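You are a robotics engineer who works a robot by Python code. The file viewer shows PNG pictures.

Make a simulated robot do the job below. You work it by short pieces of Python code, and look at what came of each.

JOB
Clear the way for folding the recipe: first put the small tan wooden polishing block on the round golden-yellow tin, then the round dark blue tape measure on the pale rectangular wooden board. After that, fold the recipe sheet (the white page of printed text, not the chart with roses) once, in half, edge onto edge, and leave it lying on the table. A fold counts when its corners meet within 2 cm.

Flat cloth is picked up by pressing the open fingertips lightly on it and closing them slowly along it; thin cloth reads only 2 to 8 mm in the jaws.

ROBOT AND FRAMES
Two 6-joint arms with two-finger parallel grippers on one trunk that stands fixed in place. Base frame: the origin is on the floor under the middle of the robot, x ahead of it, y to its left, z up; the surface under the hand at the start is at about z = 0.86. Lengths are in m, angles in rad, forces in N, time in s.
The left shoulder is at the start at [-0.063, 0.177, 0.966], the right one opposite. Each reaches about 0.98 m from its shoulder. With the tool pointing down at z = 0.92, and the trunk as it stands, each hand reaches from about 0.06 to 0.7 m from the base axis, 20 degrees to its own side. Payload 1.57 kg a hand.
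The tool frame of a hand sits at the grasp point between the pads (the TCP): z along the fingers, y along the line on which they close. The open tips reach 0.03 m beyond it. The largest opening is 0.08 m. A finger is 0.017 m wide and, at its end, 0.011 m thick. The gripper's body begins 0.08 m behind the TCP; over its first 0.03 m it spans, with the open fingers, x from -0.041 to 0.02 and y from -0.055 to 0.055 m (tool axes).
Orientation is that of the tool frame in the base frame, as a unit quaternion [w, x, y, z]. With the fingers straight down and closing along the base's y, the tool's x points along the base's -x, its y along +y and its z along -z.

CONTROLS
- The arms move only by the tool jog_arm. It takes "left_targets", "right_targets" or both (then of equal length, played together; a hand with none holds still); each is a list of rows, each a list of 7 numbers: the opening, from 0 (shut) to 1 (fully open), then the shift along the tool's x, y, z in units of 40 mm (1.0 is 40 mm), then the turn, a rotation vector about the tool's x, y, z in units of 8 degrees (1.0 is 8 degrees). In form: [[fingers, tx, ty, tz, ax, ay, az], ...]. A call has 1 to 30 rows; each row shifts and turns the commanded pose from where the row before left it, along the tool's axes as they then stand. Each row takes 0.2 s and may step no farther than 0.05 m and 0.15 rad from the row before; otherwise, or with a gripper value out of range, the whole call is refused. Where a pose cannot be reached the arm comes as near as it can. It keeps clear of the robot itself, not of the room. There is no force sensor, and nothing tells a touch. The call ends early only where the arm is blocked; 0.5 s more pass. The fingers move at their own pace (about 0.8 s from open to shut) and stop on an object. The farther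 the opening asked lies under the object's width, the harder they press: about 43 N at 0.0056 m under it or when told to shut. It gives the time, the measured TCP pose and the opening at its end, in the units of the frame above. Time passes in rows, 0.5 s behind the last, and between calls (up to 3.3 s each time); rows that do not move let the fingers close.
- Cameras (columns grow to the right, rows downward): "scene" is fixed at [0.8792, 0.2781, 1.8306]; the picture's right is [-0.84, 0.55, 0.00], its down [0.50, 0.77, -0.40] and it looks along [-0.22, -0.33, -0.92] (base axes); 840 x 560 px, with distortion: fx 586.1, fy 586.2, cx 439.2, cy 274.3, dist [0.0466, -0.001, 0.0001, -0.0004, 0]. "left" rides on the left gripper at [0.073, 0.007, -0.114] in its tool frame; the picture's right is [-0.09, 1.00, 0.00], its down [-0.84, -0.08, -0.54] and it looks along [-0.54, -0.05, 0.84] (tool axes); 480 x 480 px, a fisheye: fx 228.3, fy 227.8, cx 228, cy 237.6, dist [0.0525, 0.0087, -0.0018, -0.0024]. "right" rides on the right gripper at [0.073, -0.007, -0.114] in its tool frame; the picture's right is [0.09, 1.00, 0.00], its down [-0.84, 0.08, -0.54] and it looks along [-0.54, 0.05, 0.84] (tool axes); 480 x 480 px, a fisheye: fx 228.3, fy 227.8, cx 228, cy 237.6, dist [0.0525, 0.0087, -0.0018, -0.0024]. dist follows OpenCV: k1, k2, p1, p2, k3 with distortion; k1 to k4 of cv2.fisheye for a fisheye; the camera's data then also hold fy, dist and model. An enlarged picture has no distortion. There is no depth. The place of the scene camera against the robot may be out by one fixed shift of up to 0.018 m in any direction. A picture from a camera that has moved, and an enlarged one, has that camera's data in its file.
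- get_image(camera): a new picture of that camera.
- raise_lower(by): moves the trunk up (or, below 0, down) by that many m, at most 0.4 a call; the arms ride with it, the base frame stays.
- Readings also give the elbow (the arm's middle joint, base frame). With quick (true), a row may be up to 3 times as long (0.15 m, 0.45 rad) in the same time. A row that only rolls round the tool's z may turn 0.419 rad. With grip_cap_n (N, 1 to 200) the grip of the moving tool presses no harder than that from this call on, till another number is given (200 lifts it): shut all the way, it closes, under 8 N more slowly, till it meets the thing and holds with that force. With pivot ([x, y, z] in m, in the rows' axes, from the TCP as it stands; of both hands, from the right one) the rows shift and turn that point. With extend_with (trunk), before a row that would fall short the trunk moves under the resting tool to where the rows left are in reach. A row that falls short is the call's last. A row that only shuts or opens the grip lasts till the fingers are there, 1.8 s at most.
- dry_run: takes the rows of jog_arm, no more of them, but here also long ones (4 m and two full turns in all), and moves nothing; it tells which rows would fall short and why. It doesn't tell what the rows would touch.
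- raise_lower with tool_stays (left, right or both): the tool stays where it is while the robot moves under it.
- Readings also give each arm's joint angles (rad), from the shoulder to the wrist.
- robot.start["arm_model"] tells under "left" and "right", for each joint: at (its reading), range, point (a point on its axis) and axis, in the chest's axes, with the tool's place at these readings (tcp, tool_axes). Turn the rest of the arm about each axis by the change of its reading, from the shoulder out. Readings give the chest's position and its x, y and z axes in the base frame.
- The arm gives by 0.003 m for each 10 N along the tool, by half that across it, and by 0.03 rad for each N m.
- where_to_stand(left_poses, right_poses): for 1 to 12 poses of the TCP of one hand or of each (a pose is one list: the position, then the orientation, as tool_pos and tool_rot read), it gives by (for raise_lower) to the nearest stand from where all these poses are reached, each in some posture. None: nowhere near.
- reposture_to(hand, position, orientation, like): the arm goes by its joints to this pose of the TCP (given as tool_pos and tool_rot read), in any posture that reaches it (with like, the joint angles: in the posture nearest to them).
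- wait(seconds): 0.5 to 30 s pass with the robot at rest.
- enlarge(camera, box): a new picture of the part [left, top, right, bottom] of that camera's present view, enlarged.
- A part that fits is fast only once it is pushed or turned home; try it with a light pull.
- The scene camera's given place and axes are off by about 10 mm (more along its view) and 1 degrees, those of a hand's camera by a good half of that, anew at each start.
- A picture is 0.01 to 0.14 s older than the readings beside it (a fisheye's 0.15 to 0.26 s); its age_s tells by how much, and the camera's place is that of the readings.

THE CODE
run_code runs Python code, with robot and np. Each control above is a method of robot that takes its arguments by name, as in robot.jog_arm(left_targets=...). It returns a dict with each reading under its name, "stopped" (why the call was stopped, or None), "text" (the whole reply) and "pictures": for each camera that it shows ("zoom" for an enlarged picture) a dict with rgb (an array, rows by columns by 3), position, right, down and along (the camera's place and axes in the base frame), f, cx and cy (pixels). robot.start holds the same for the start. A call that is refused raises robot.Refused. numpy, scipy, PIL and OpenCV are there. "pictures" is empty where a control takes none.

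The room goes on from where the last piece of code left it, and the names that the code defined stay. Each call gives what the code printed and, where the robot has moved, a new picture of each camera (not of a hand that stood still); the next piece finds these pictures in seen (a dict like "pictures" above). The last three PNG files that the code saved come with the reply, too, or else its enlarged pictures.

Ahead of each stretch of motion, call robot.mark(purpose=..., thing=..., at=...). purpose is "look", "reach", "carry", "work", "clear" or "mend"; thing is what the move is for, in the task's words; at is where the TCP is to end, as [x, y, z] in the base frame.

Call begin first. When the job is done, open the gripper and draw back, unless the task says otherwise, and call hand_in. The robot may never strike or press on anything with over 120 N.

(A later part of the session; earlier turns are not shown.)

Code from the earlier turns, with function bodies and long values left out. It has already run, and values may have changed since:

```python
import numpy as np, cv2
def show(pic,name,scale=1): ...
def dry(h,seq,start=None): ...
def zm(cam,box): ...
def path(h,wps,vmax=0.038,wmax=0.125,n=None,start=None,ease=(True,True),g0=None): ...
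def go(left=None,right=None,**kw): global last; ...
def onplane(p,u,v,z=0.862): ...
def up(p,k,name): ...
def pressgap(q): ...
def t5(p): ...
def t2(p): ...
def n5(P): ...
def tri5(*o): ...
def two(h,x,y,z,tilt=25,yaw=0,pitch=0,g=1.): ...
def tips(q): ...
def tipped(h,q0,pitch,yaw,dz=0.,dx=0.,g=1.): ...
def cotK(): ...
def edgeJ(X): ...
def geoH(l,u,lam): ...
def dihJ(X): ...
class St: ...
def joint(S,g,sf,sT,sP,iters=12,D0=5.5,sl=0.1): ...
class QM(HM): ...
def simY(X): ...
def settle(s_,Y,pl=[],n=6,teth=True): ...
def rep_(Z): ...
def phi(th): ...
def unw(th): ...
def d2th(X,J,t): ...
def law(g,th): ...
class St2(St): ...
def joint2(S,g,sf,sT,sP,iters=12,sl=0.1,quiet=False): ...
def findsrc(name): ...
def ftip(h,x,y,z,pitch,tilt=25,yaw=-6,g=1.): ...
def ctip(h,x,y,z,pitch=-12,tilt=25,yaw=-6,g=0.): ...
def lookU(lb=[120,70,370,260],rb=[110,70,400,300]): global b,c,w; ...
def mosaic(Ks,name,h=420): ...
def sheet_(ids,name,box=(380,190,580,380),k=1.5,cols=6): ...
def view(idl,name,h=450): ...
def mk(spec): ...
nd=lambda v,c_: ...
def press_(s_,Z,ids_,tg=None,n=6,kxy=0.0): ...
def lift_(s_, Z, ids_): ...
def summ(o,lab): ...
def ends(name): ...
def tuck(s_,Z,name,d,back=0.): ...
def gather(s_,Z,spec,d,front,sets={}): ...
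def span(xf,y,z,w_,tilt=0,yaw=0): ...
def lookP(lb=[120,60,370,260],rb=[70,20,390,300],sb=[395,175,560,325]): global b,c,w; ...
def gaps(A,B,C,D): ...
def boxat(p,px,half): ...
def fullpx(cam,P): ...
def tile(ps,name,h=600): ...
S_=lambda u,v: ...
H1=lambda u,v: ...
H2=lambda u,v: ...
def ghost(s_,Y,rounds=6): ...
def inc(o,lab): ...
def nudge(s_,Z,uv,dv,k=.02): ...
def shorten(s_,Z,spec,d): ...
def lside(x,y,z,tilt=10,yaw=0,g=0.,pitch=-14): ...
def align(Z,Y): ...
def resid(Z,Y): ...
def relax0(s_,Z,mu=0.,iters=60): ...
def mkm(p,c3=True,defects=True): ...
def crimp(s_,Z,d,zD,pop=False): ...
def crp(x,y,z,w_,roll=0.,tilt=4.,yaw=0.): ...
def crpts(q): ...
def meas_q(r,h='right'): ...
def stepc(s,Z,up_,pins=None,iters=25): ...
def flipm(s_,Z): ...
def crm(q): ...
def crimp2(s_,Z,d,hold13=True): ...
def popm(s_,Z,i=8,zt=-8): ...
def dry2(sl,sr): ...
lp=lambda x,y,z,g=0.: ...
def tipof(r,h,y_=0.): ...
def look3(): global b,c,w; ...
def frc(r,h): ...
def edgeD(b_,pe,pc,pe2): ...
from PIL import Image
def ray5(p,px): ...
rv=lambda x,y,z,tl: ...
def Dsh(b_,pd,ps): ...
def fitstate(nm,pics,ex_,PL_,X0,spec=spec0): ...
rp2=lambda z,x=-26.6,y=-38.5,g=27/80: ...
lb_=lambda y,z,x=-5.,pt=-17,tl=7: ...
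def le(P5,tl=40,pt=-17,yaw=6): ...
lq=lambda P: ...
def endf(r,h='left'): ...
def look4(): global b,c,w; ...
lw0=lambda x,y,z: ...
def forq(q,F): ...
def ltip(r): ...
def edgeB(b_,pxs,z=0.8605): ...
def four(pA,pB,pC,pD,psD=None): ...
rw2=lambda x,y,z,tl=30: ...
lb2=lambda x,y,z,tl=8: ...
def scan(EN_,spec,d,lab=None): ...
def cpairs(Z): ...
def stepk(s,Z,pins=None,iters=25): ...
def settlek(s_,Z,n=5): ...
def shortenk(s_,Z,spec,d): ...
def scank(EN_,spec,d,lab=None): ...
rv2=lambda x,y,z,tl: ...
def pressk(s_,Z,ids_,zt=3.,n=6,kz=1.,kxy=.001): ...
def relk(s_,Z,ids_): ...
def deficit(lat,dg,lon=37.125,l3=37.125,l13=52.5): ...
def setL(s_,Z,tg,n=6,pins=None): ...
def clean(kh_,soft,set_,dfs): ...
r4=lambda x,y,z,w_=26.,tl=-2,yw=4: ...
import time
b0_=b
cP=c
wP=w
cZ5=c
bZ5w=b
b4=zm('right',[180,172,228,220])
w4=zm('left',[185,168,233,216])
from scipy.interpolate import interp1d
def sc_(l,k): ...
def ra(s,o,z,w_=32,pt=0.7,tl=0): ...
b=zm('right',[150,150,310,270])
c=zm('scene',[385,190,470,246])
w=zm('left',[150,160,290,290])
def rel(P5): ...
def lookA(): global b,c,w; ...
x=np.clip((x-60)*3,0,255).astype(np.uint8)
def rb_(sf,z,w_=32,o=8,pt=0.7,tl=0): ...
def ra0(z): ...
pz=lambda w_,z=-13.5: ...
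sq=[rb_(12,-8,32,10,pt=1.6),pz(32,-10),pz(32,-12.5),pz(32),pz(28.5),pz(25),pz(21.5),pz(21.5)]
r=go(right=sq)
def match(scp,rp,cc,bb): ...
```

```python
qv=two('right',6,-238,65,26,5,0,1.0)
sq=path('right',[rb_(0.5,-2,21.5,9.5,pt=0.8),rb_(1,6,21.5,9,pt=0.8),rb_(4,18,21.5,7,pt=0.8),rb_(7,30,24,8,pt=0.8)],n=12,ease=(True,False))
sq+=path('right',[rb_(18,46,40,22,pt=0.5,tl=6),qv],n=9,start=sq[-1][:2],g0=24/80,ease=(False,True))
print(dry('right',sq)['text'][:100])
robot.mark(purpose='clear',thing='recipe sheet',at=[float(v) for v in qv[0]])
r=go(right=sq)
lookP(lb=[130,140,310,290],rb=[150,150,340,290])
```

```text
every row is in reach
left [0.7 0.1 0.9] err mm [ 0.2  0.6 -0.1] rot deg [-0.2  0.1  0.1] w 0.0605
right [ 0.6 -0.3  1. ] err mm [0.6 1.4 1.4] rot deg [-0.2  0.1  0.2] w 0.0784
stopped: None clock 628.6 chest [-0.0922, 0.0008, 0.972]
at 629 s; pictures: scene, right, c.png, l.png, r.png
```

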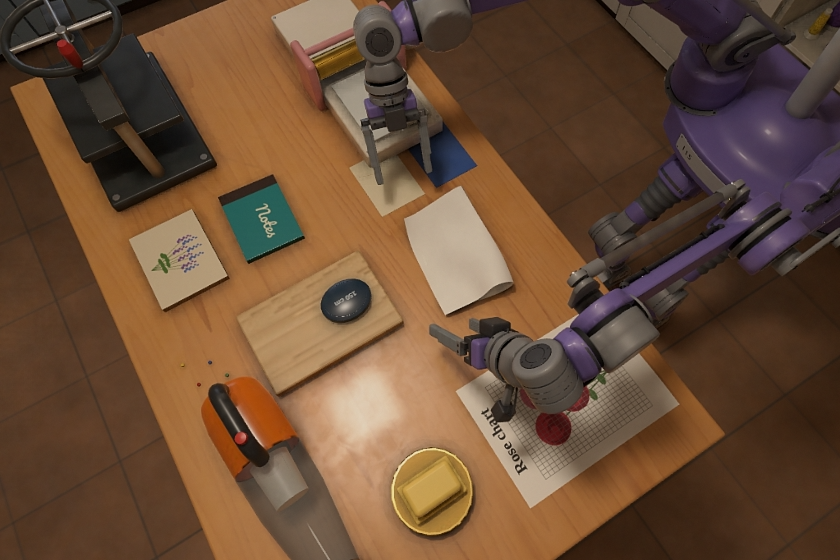

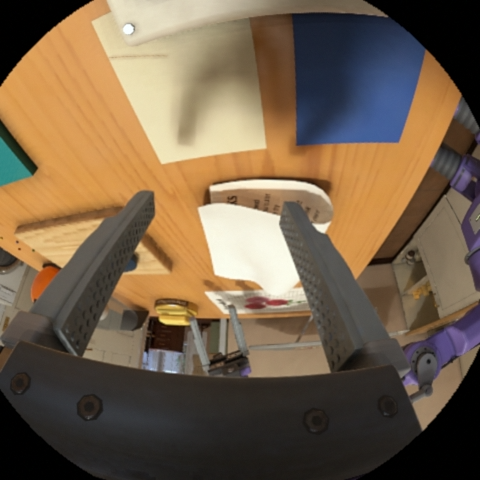

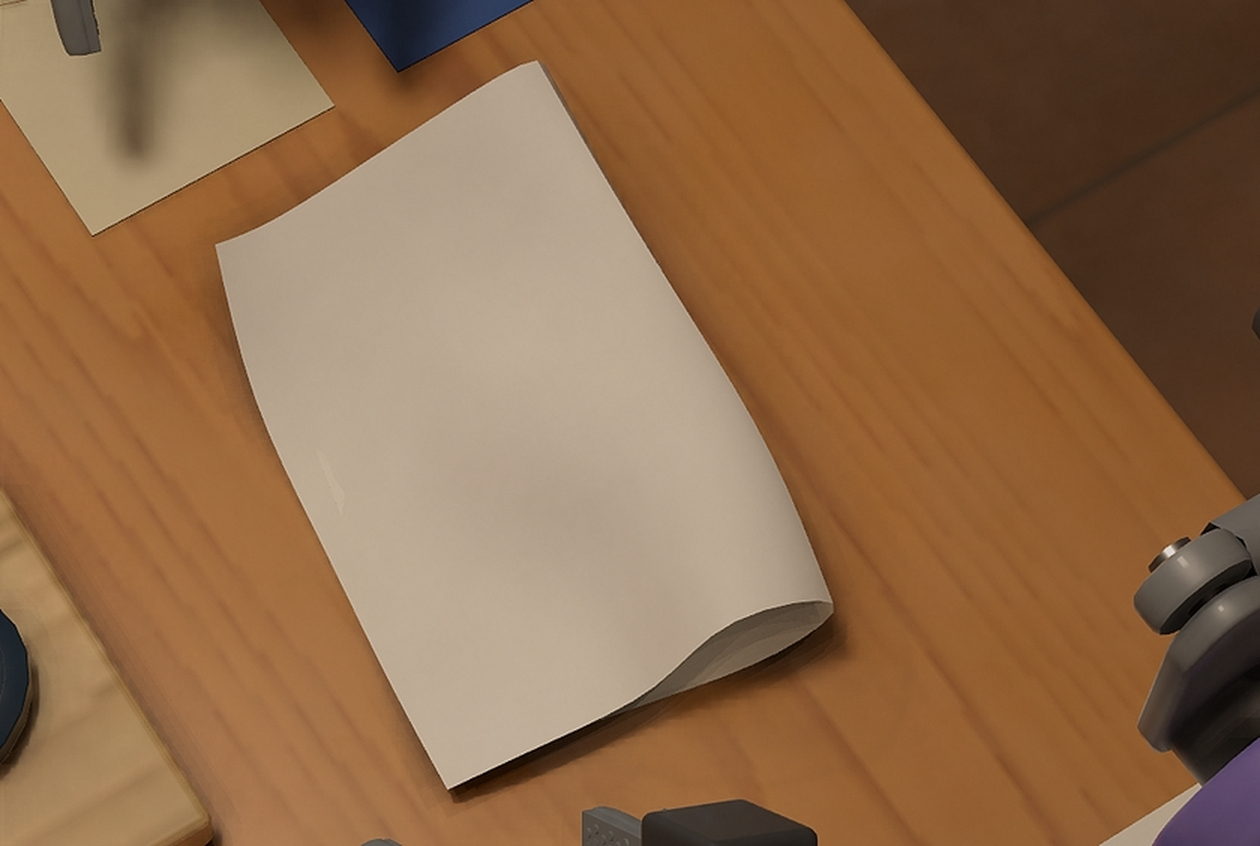

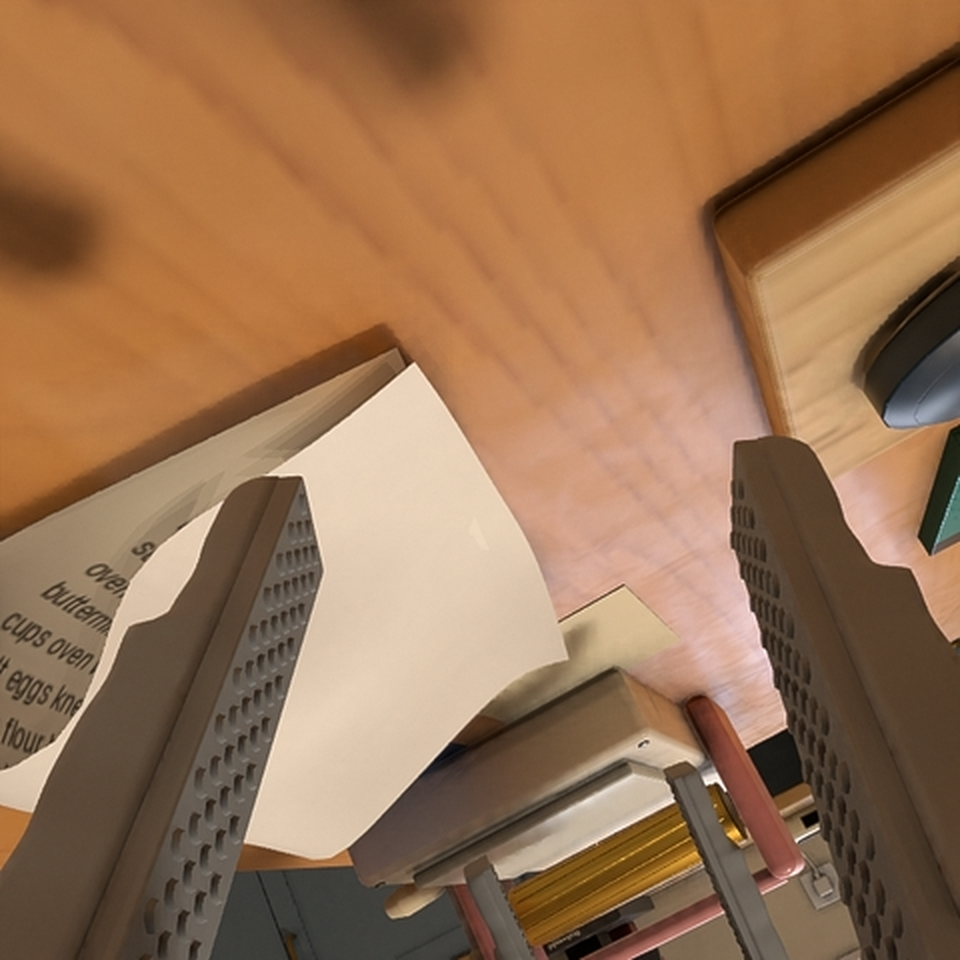

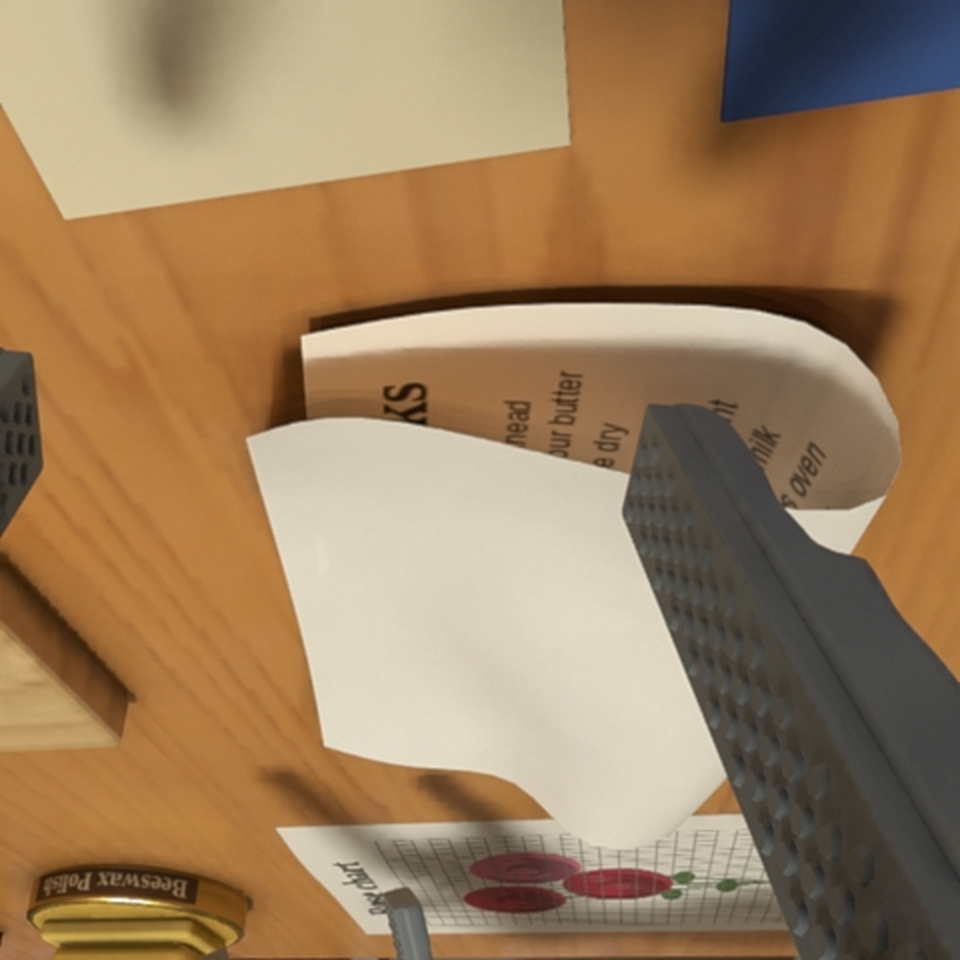

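```python
rw=robot.wait(seconds=4)
def lookF():
    global b4,w4,c
    b4=zm('right',[180,172,228,220]);up(b4,2,'r.png');w4=zm('left',[185,168,233,216]);up(w4,2,'l.png');c=zm('scene',[395,175,560,325]);up(c,1.5,'c.png')
lookF()
```

```text
at 633 s; pictures: scene, r.png, l.png, c.png
```

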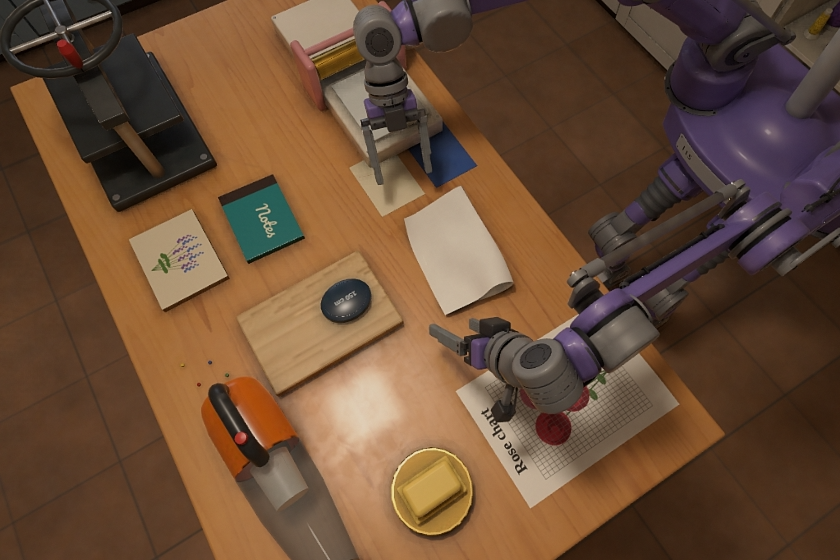

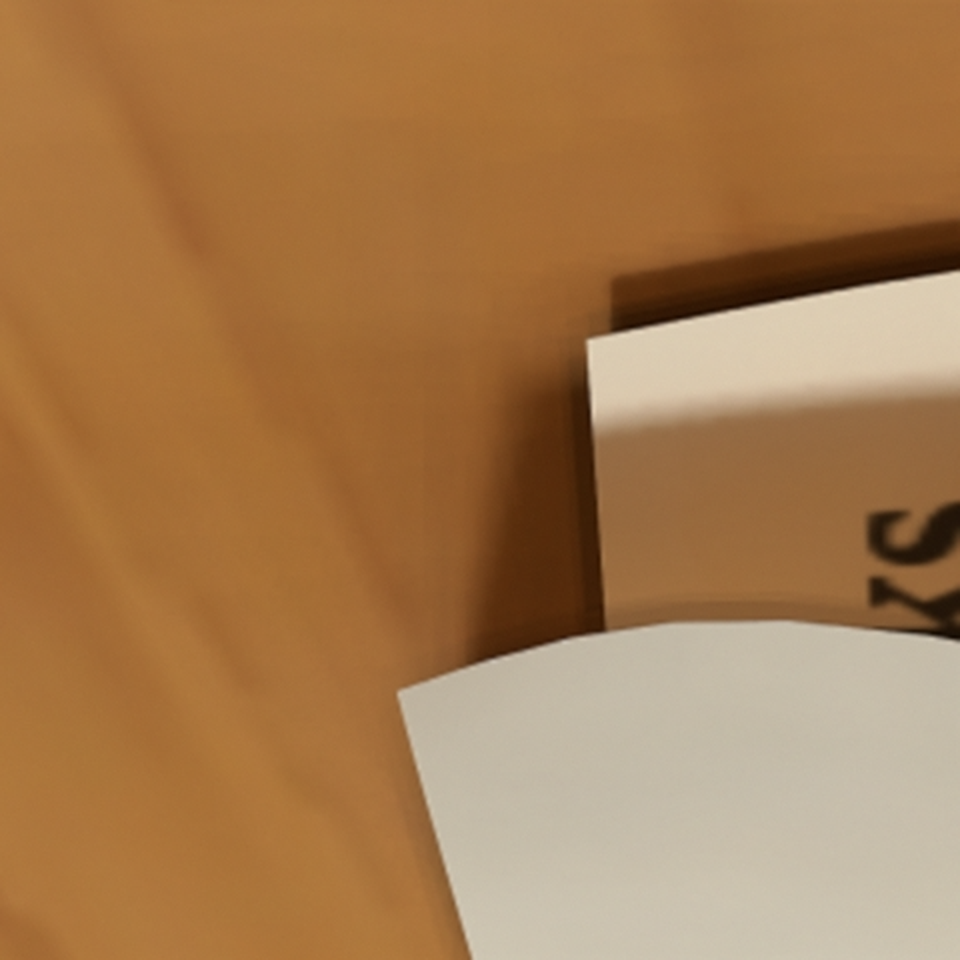

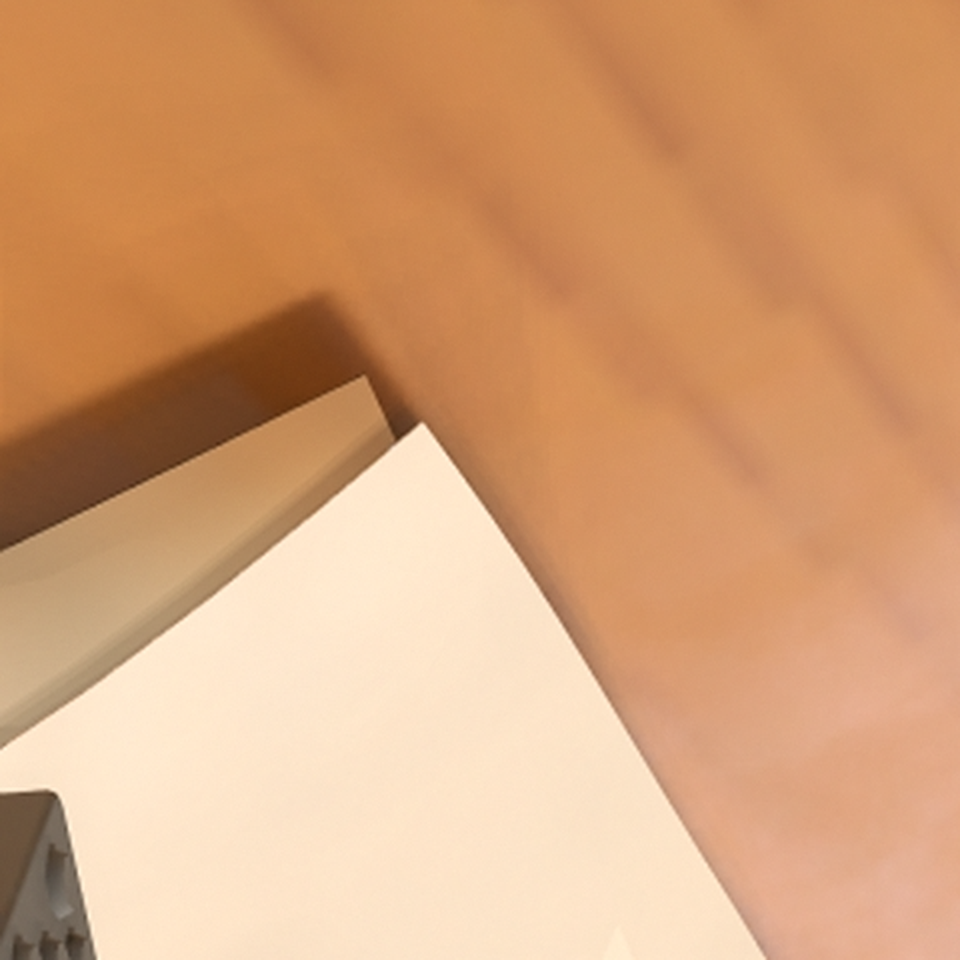

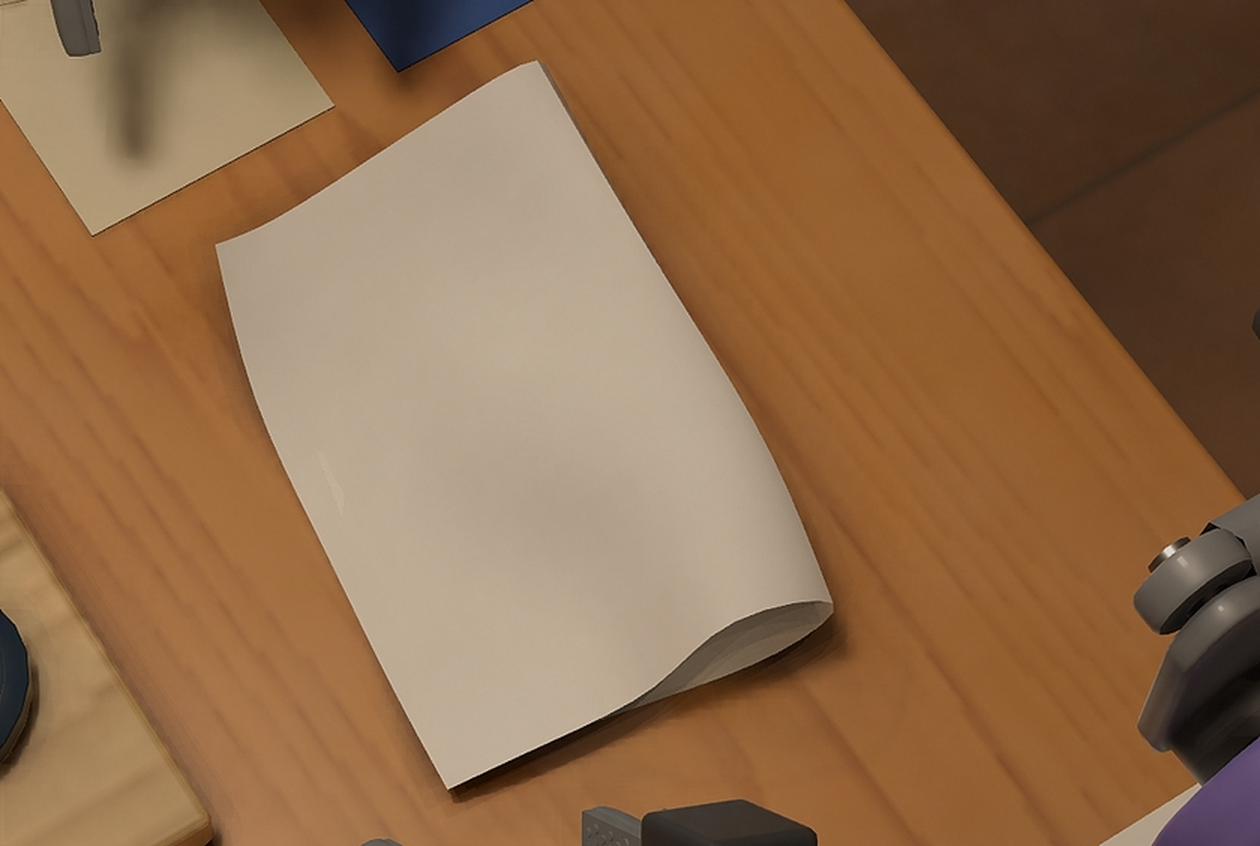

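```python
At=tri5((c,*t5((216,244))),(b4,*t2((397,691))));Ds=Dsh(b4,(587,340),(612,277));print('A',At,'D',Ds,'A shadow',Dsh(b4,(397,691),(505,385)))
Bq=tri5((c,*t5((449,789))),(w4,*t2((423,422))));print('B',Bq)
a,d=ray5(w4,(365,375));print('C ray',[(a+z*d).round(1) for z in (0,2,4,6)])
gaps(At[0],Bq[0],a+2*d,Ds[0])
c5=zm('scene',[395,180,495,246]);b5=zm('right',[175,160,295,240]);up(b5,2,'r.png');up(c5,1.5,'c.png')
w5=zm('left',[90,160,290,300]);up(w5,2,'l.png')
```

```text
A (array([  18.7, -169.7,   26.9]), array([1.5, 1.5])) D (array([  11.6, -178.9,    5.9]), array([-0.1,  0. ])) A shadow (array([  20.2, -171.5,   28.3]), array([-1.3,  0.2]))
B (array([-20.1,  21. ,   8.6]), array([1.2, 1.2]))
C ray [array([-19.9,  15.6,   0. ]), array([-20.4,  18.6,   2. ]), array([-21. ,  21.6,   4. ]), array([-21.5,  24.6,   6. ])]
B-C [0.7 2.3 6.6] 7.0 | A-D [ 8.5  8.  21. ] 24.0
at 633 s; pictures: r.png, c.png, l.png
```

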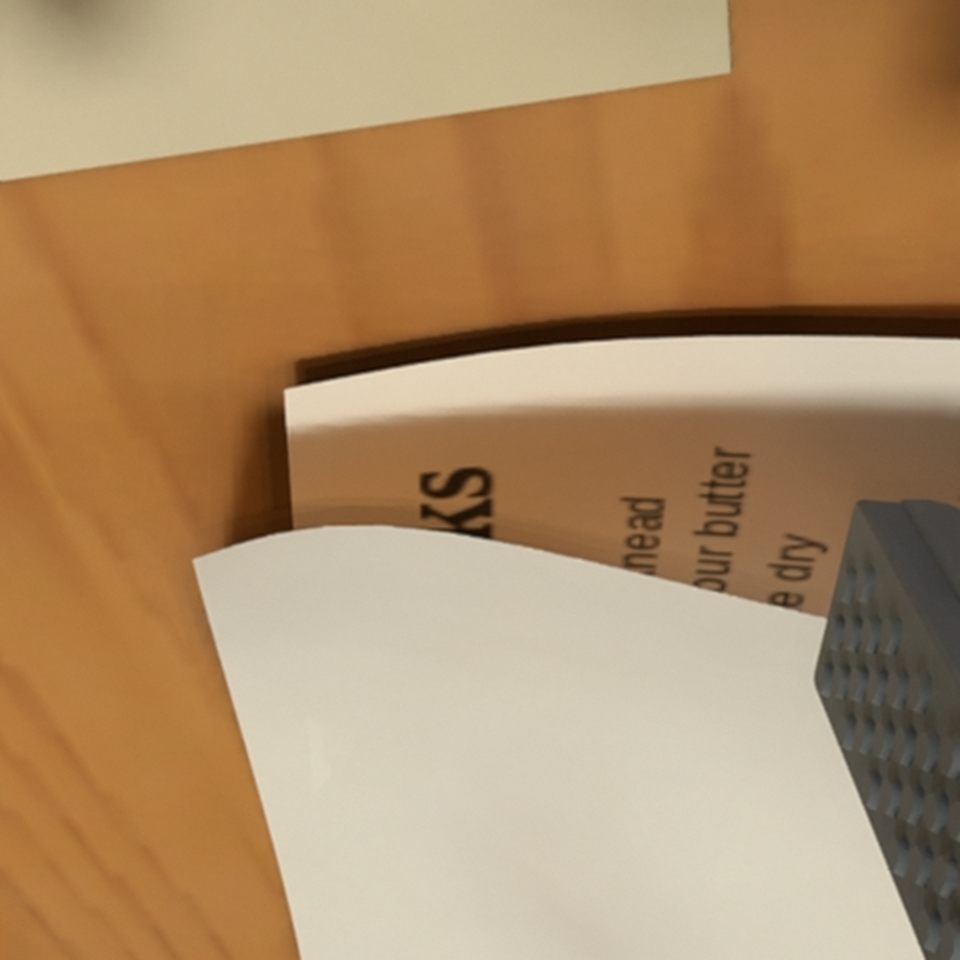

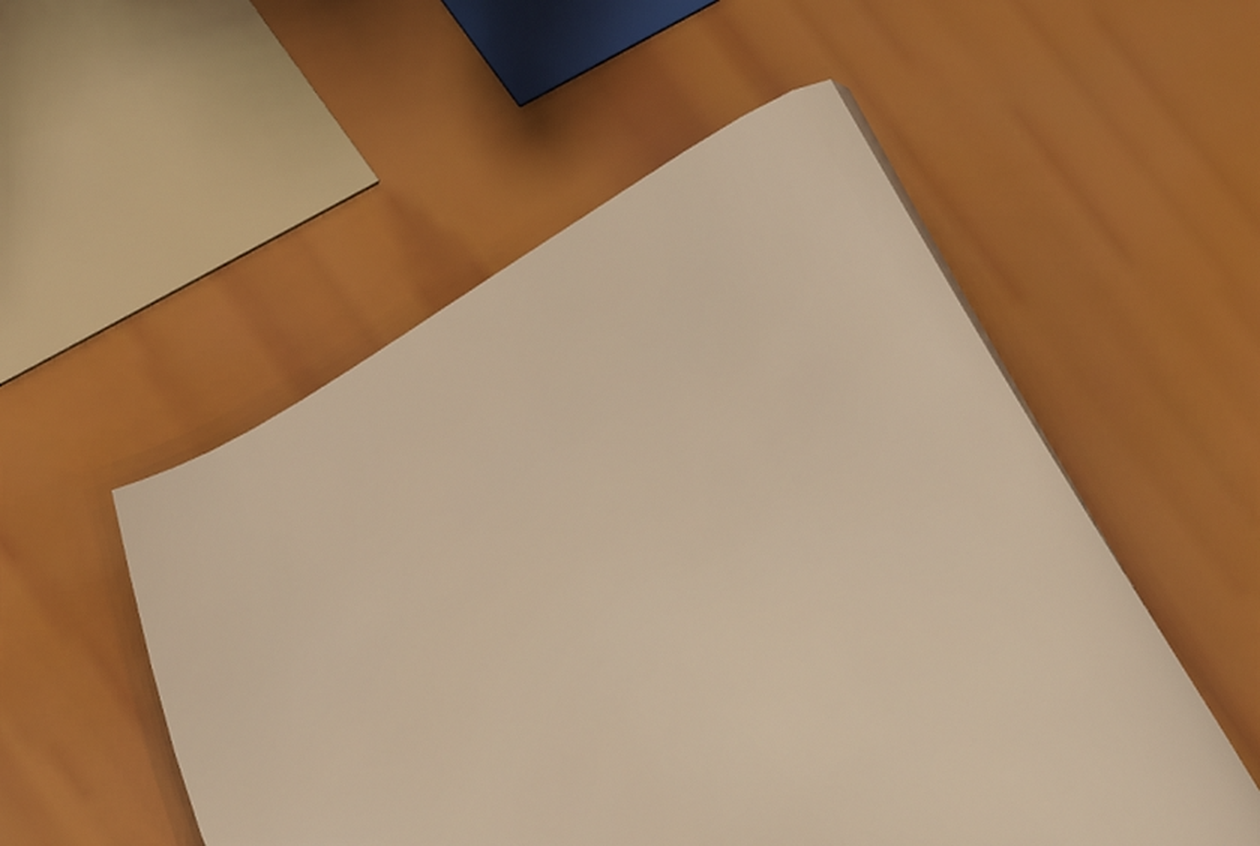

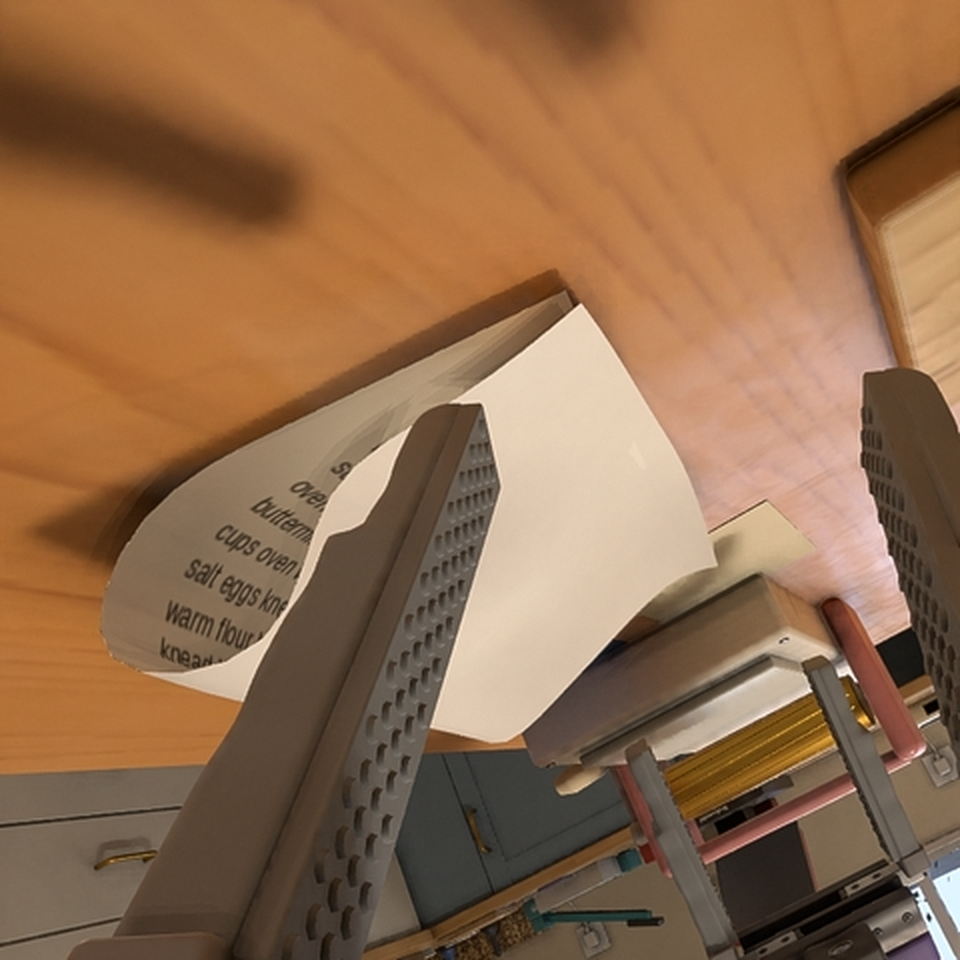

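```python
E6=match([(112,490),(160,473),(210,451),(280,413),(370,356),(490,277),(620,192),(720,129),(792,90),(831,80)],[(193,560),(240,542),(290,530),(350,526),(420,531),(500,544),(580,560),(660,579),(740,599),(826,618)],c5,b5)
print('front edge via scene + right')
def matchy(scp,rp,cc,bb,k=t2):
    scp=np.array(scp,float);f=interp1d(scp[:,1],scp[:,0]);out=[]
    for px in rp:
        best=None
        for v in np.arange(scp[0,1],scp[-1,1],1.5):
            P,e=tri5((cc,*t5((float(f(v)),v))),(bb,*k(px)))
            if best is None or e.sum()<best[1]: best=(P,e.sum(),v)
        print(px,best[0].round(1),round(best[1],2),best[2]);out.append(best[0])
    return np.array(out)
b6=zm('right',[170,190,330,300]);up(b6,2,'r.png');w6=zm('left',[170,170,270,270]);up(w6,2,'l.png')
import matplotlib
x=c['rgb'].astype(float).mean(2);x=np.clip((x-140)/(200-140),0,1)*255;show(np.array(Image.fromarray(np.repeat(x[...,None],3,2).astype(np.uint8)).resize((1260,846))),'c.png')
```

```text
(193, 560) [  18.8 -169.6   26.9] 2.6 112.0
(240, 542) [  14.8 -171.3   24.5] 0.0 128.5
(290, 530) [   9.1 -173.3   23.2] 0.0 166.0
(350, 526) [   2.1 -175.3   23.1] 0.2 211.0
(420, 531) [  -6.2 -177.8   24.4] 0.2 263.5
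(500, 544) [ -15.4 -180.5   27. ] 0.2 322.0
(580, 560) [ -24.3 -183.1   30. ] 0.2 379.0
(660, 579) [ -33.2 -185.7   33.4] 0.0 436.0
(740, 599) [ -41.7 -188.    36.8] 0.0 490.0
(826, 618) [ -50.6 -190.7   40. ] 0.0 547.0
len 75.96801109917443
front edge via scene + right
Traceback (most recent call last):
  File "code797", line 13, in <module>
    import matplotlib
ModuleNotFoundError: No module named 'matplotlib'
at 633 s; pictures: r.png, l.png
```

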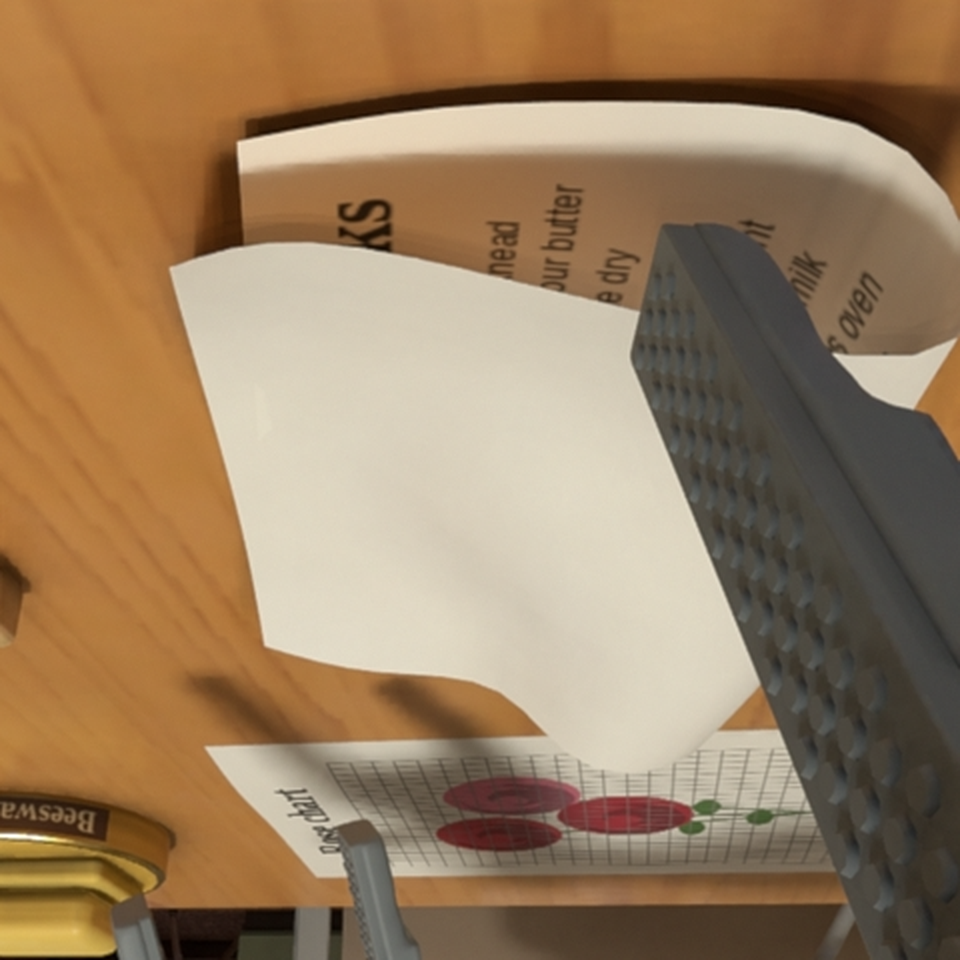

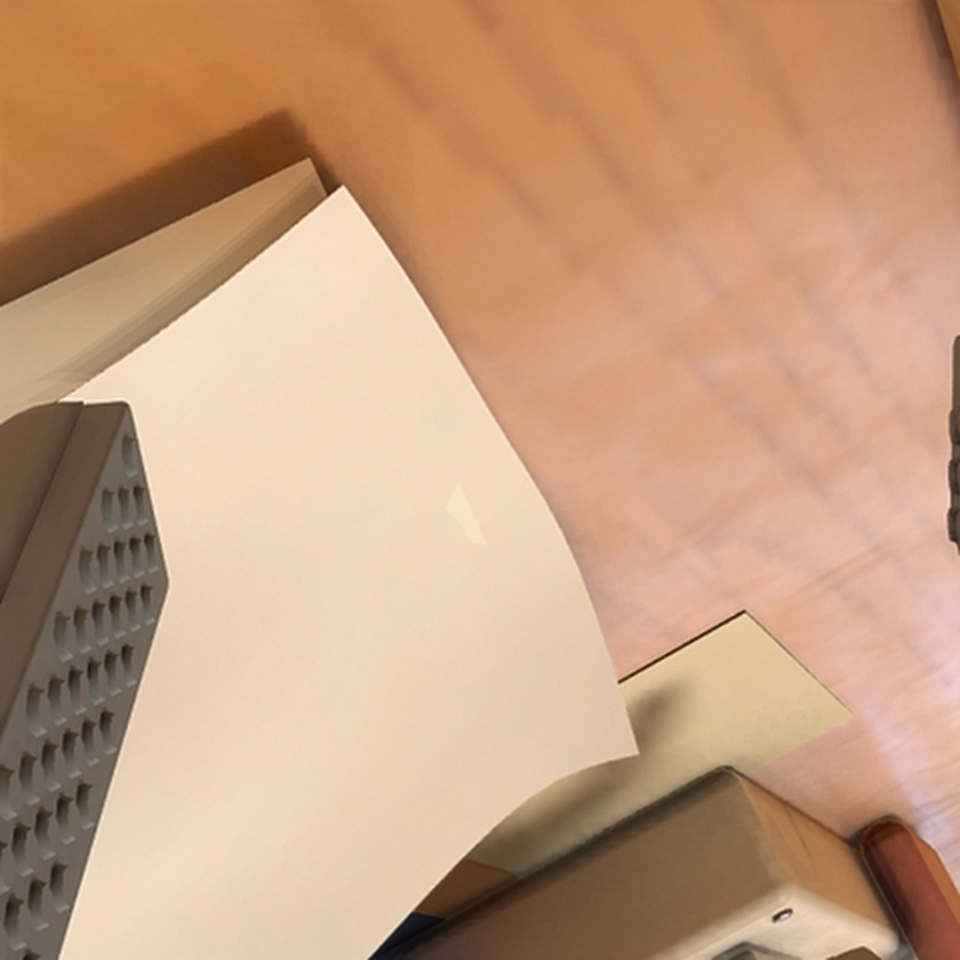

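```python
def match2(p1,px1,p2,px2,k1=t2,k2=t2):
    px2=np.array(px2,float);tt=np.r_[0,np.cumsum(np.linalg.norm(np.diff(px2,axis=0),axis=1))];out=[]
    for px in px1:
        best=None
        for u in np.arange(0,tt[-1],2.):
            q=(np.interp(u,tt,px2[:,0]),np.interp(u,tt,px2[:,1]))
            P,e=tri5((p1,*k1(px)),(p2,*k2(q)))
            if best is None or e.sum()<best[1]: best=(P,e.sum(),u)
        print(px,best[0].round(1),round(best[1],2));out.append(best[0])
    return np.array(out)
L6=[(343,185),(390,252),(430,316),(480,398),(520,460),(552,512),(580,570),(605,640),(622,695),(638,754)]
R6=[(265,647),(250,560),(236,495),(218,425),(198,360),(182,308),(170,267)]
S6=[(449,789),(400,694),(350,598),(310,516),(285,470),(268,432),(250,380),(235,325),(216,244)]
print('left+right');F6=match2(w6,L6,b6,R6)
print('left+scene');F6s=match2(w6,L6,c,S6,k2=t5)
print('sliver',tri5((w6,*t2((483,543))),(c,*t5((320,452)))),tri5((w6,*t2((459,483))),(c,*t5((343,513)))))
print(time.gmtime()[3:5])
```

```text
left+right
(343, 185) [-19.1  24.4  10.3] 1.0
(390, 252) [-15.    7.    9.2] 0.0
(430, 316) [ -9.5 -16.8   5.4] 0.0
(480, 398) [ -2.1 -48.5   2.5] 0.0
(520, 460) [  4.8 -76.    1. ] 0.0
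(552, 512) [ 10.2 -98.1   1.6] 0.0
(580, 570) [  14.  -117.3    5.3] 0.0
(605, 640) [  16.  -134.8   12.6] 0.0
(622, 695) [  16.7 -146.4   19.5] 0.0
(638, 754) [  16.4 -156.7   27.8] 0.0
left+scene
(343, 185) [-20.1  21.    8.5] 2.4
(390, 252) [-19.4  24.9  20.1] 2.0
(430, 316) [-19.   28.3  30.1] 1.2
(480, 398) [-18.5  32.3  42. ] 0.2
(520, 460) [-15.2  20.4  44.1] 0.0
(552, 512) [ -7.9 -12.1  37.1] 0.0
(580, 570) [  9.9 -97.4  12.8] 0.0
(605, 640) [  14.6 -127.7   15. ] 0.0
(622, 695) [  16.  -142.7   20.6] 0.0
(638, 754) [  16.9 -158.6   27.3] 0.0
sliver (array([  -2.5, -102.4,    0.6]), array([1.2, 1.2])) (array([ -5.7, -80.3,  -0.8]), array([1.4, 1.4]))
(23, 58)
at 633 s; pictures: none, as the robot has not moved
```

```python
b7=zm('right',[190,150,360,260]);up(b7,2,'r.png')
for px,ps in (((285,389),(298,360)),((500,349),(510,324)),((700,337),(708,309)),((940,337),(948,305))):
    print(px,Dsh(b5,px,ps)[0].round(1))
print('pressed state then: lower edge',[n5(onplane(b0_,*t2(p),0.861)).round(1) for p in ((300,407),(440,391),(540,383),(700,383),(881,391))])
```

```text
(285, 389) [  11.5 -178.9    5.7]
(500, 349) [ -13.2 -189.9    4.9]
(700, 337) [ -35.9 -197.     5.4]
(940, 337) [ -63.2 -203.1    5.9]
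pressed state then: lower edge [array([ -25.8, -195.9,    0. ]), array([ -49.6, -202.6,    0. ]), array([ -66.4, -206.7,    0. ]), array([ -93.3, -211. ,    0. ]), array([-124.4, -214.4,    0. ])]
at 633 s; pictures: r.png
```

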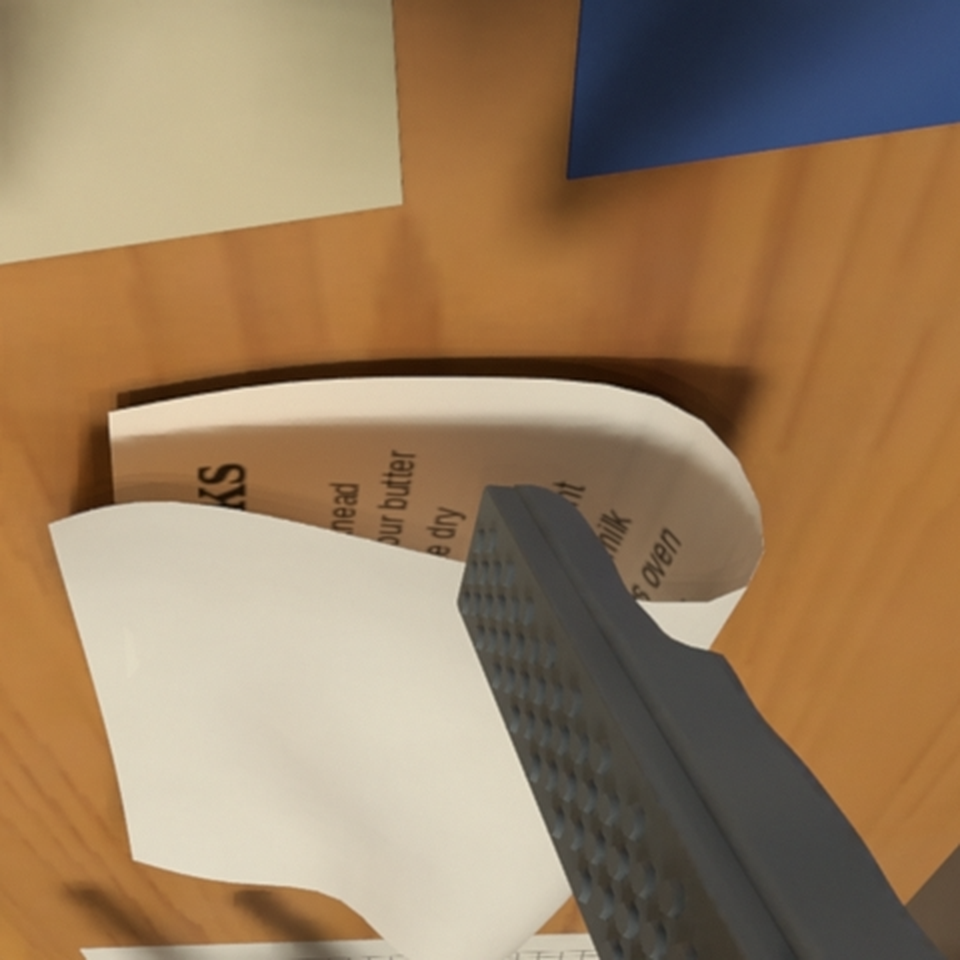

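```python
r8=lambda x,y,z,w_=29,tl=-1,pt=0:r4(x,y,z,w_,tl,8) if pt==0 else two('right',x,y,z,tl,8,pt,w_/80)
sq=path('right',[r8(-30,-212,66,36,8),r8(-47,-200,58),r8(-50,-200,48)],n=10,ease=(True,False))
sq+=path('right',[r8(-62,-205,34),r8(-71,-209,22),r8(-76.5,-211.5,8),r8(-79,-213,0),r8(-79,-213,-4)],n=17,start=sq[-1][:2],g0=29/80,ease=(False,True))
print(dry('right',sq)['text'][:100],min(pressgap(q) for q in sq))
robot.mark(purpose='mend',thing='recipe sheet',at=[float(v) for v in sq[-1][0]])
r=go(right=sq);print(frc(r,'right'),tipof(r,'right'),meas_q(r,'right')[2]*80)
def lookK():
    global b,c,w
    b=zm('right',[70,170,310,290]);up(b,2,'r.png');c=zm('scene',[395,175,560,325]);up(c,1.5,'c.png');w=zm('left',[90,160,290,300]);up(w,2,'l.png')
lookK()
```

```text
every row is in reach 0.11665608803908126
left [0.7 0.1 0.9] err mm [-0.1  0.8  0.1] rot deg [0. 0. 0.] w 0.0605
right [ 0.6 -0.2  0.9] err mm [-0.5  0.5  4.7] rot deg [-0.1 -0.  -0.1] w 0.0292
stopped: None clock 638.3 chest [-0.0926, 0.0009, 0.972]
[-4.   1.6 15.5] [ -79.6 -212.7    0.7] 29.2
at 638 s; pictures: scene, right, r.png, c.png, l.png
```

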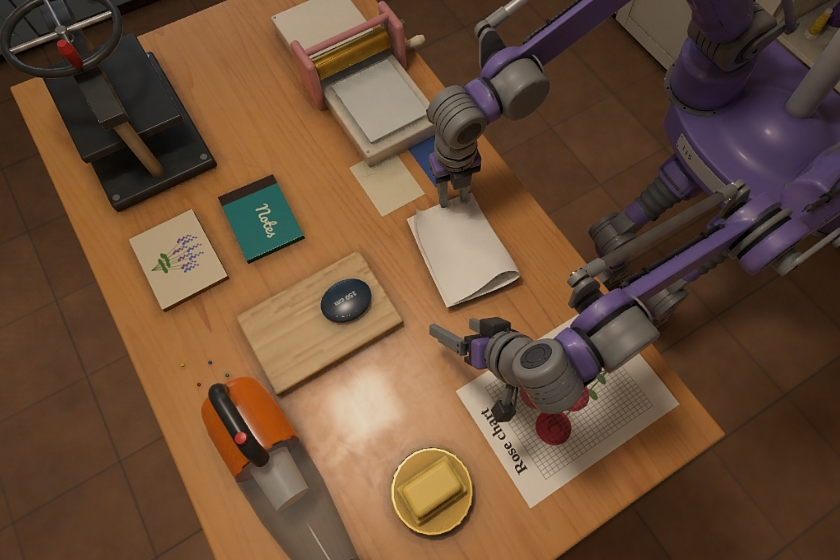

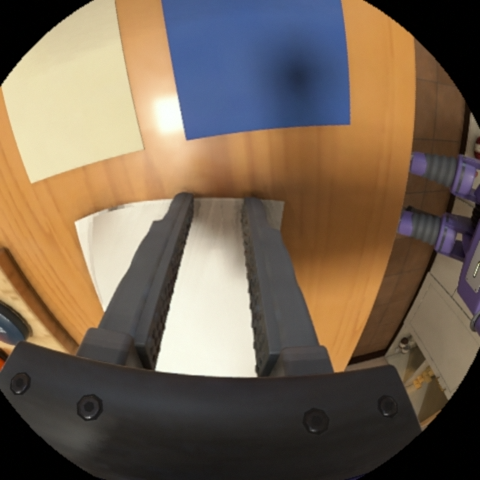

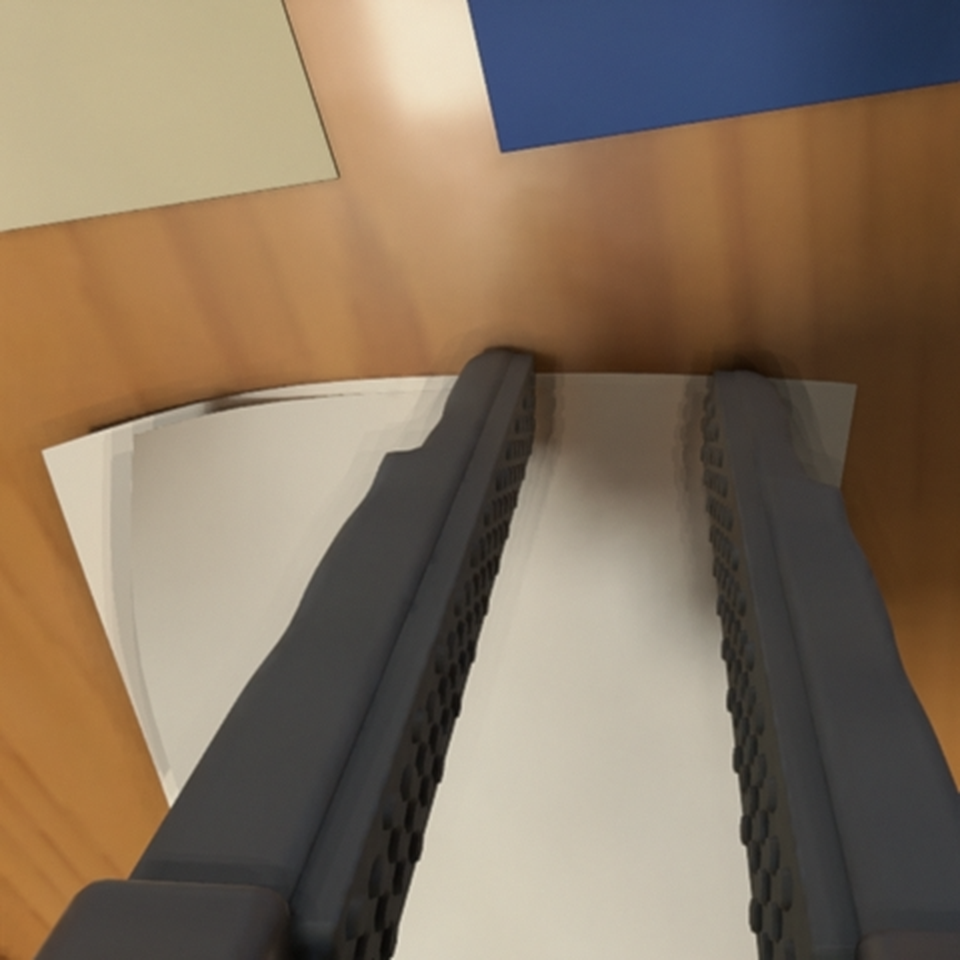

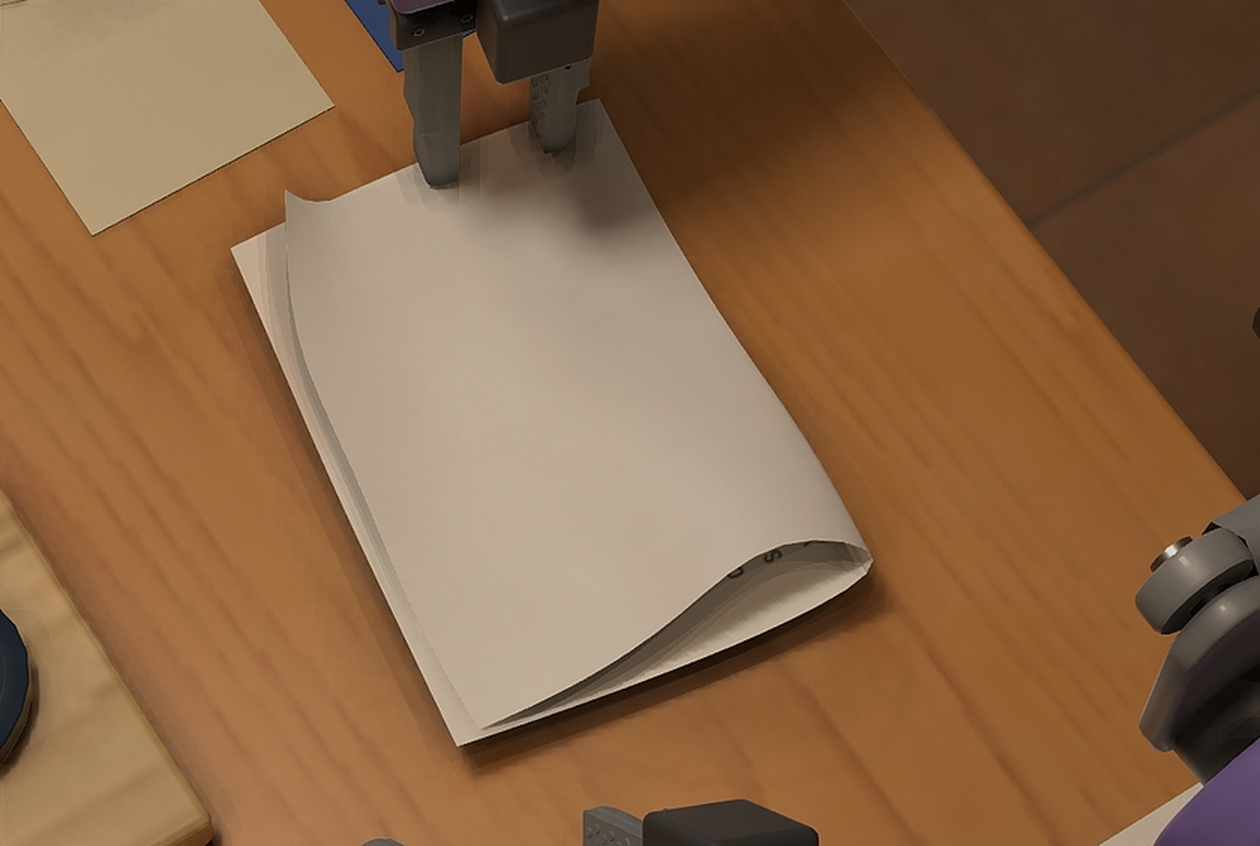

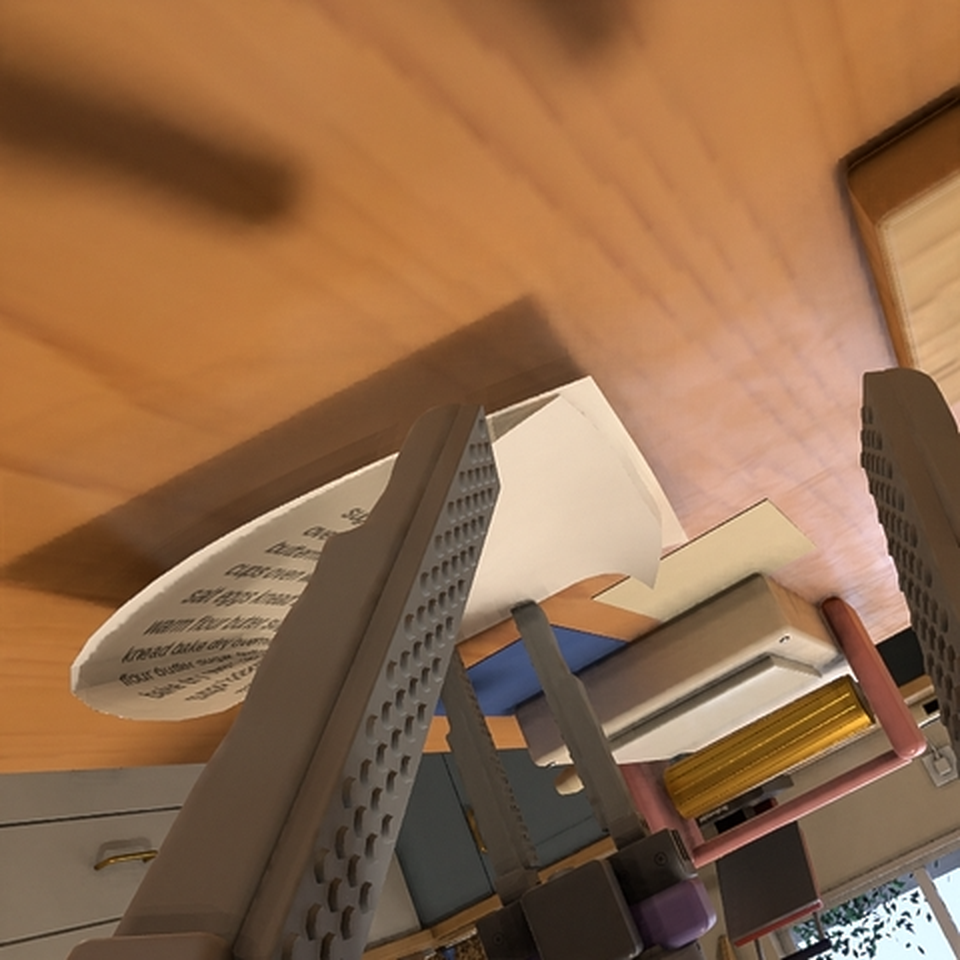

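```python
print('A',tri5((c,*t5((286,190))),(b,*t2((133,434)))),tri5((w,*t2((653,589))),(b,*t2((133,434)))))
print('D',tri5((c,*t5((231,248))),(b,*t2((43,451)))))
print('K',n5(onplane(b,*t2((856,384)),0.861)),n5(onplane(c,*t5((599,99)),0.861)))
up(cP,1.5,'c.png');up(wP,2,'l.png')
c7=zm('scene',[400,180,500,245]);up(c7,1.5,'r.png')
```

```text
A (array([  -8.8, -190.1,   18. ]), array([0.2, 0.2])) (array([  -7.3, -189.2,   16.7]), array([0.5, 0.5]))
D (array([  11.9, -177.6,    8.2]), array([0., 0.]))
K [-118.2 -215.9    0. ] [-120.2 -214.7    0. ]
at 638 s; pictures: c.png, l.png, r.png
```

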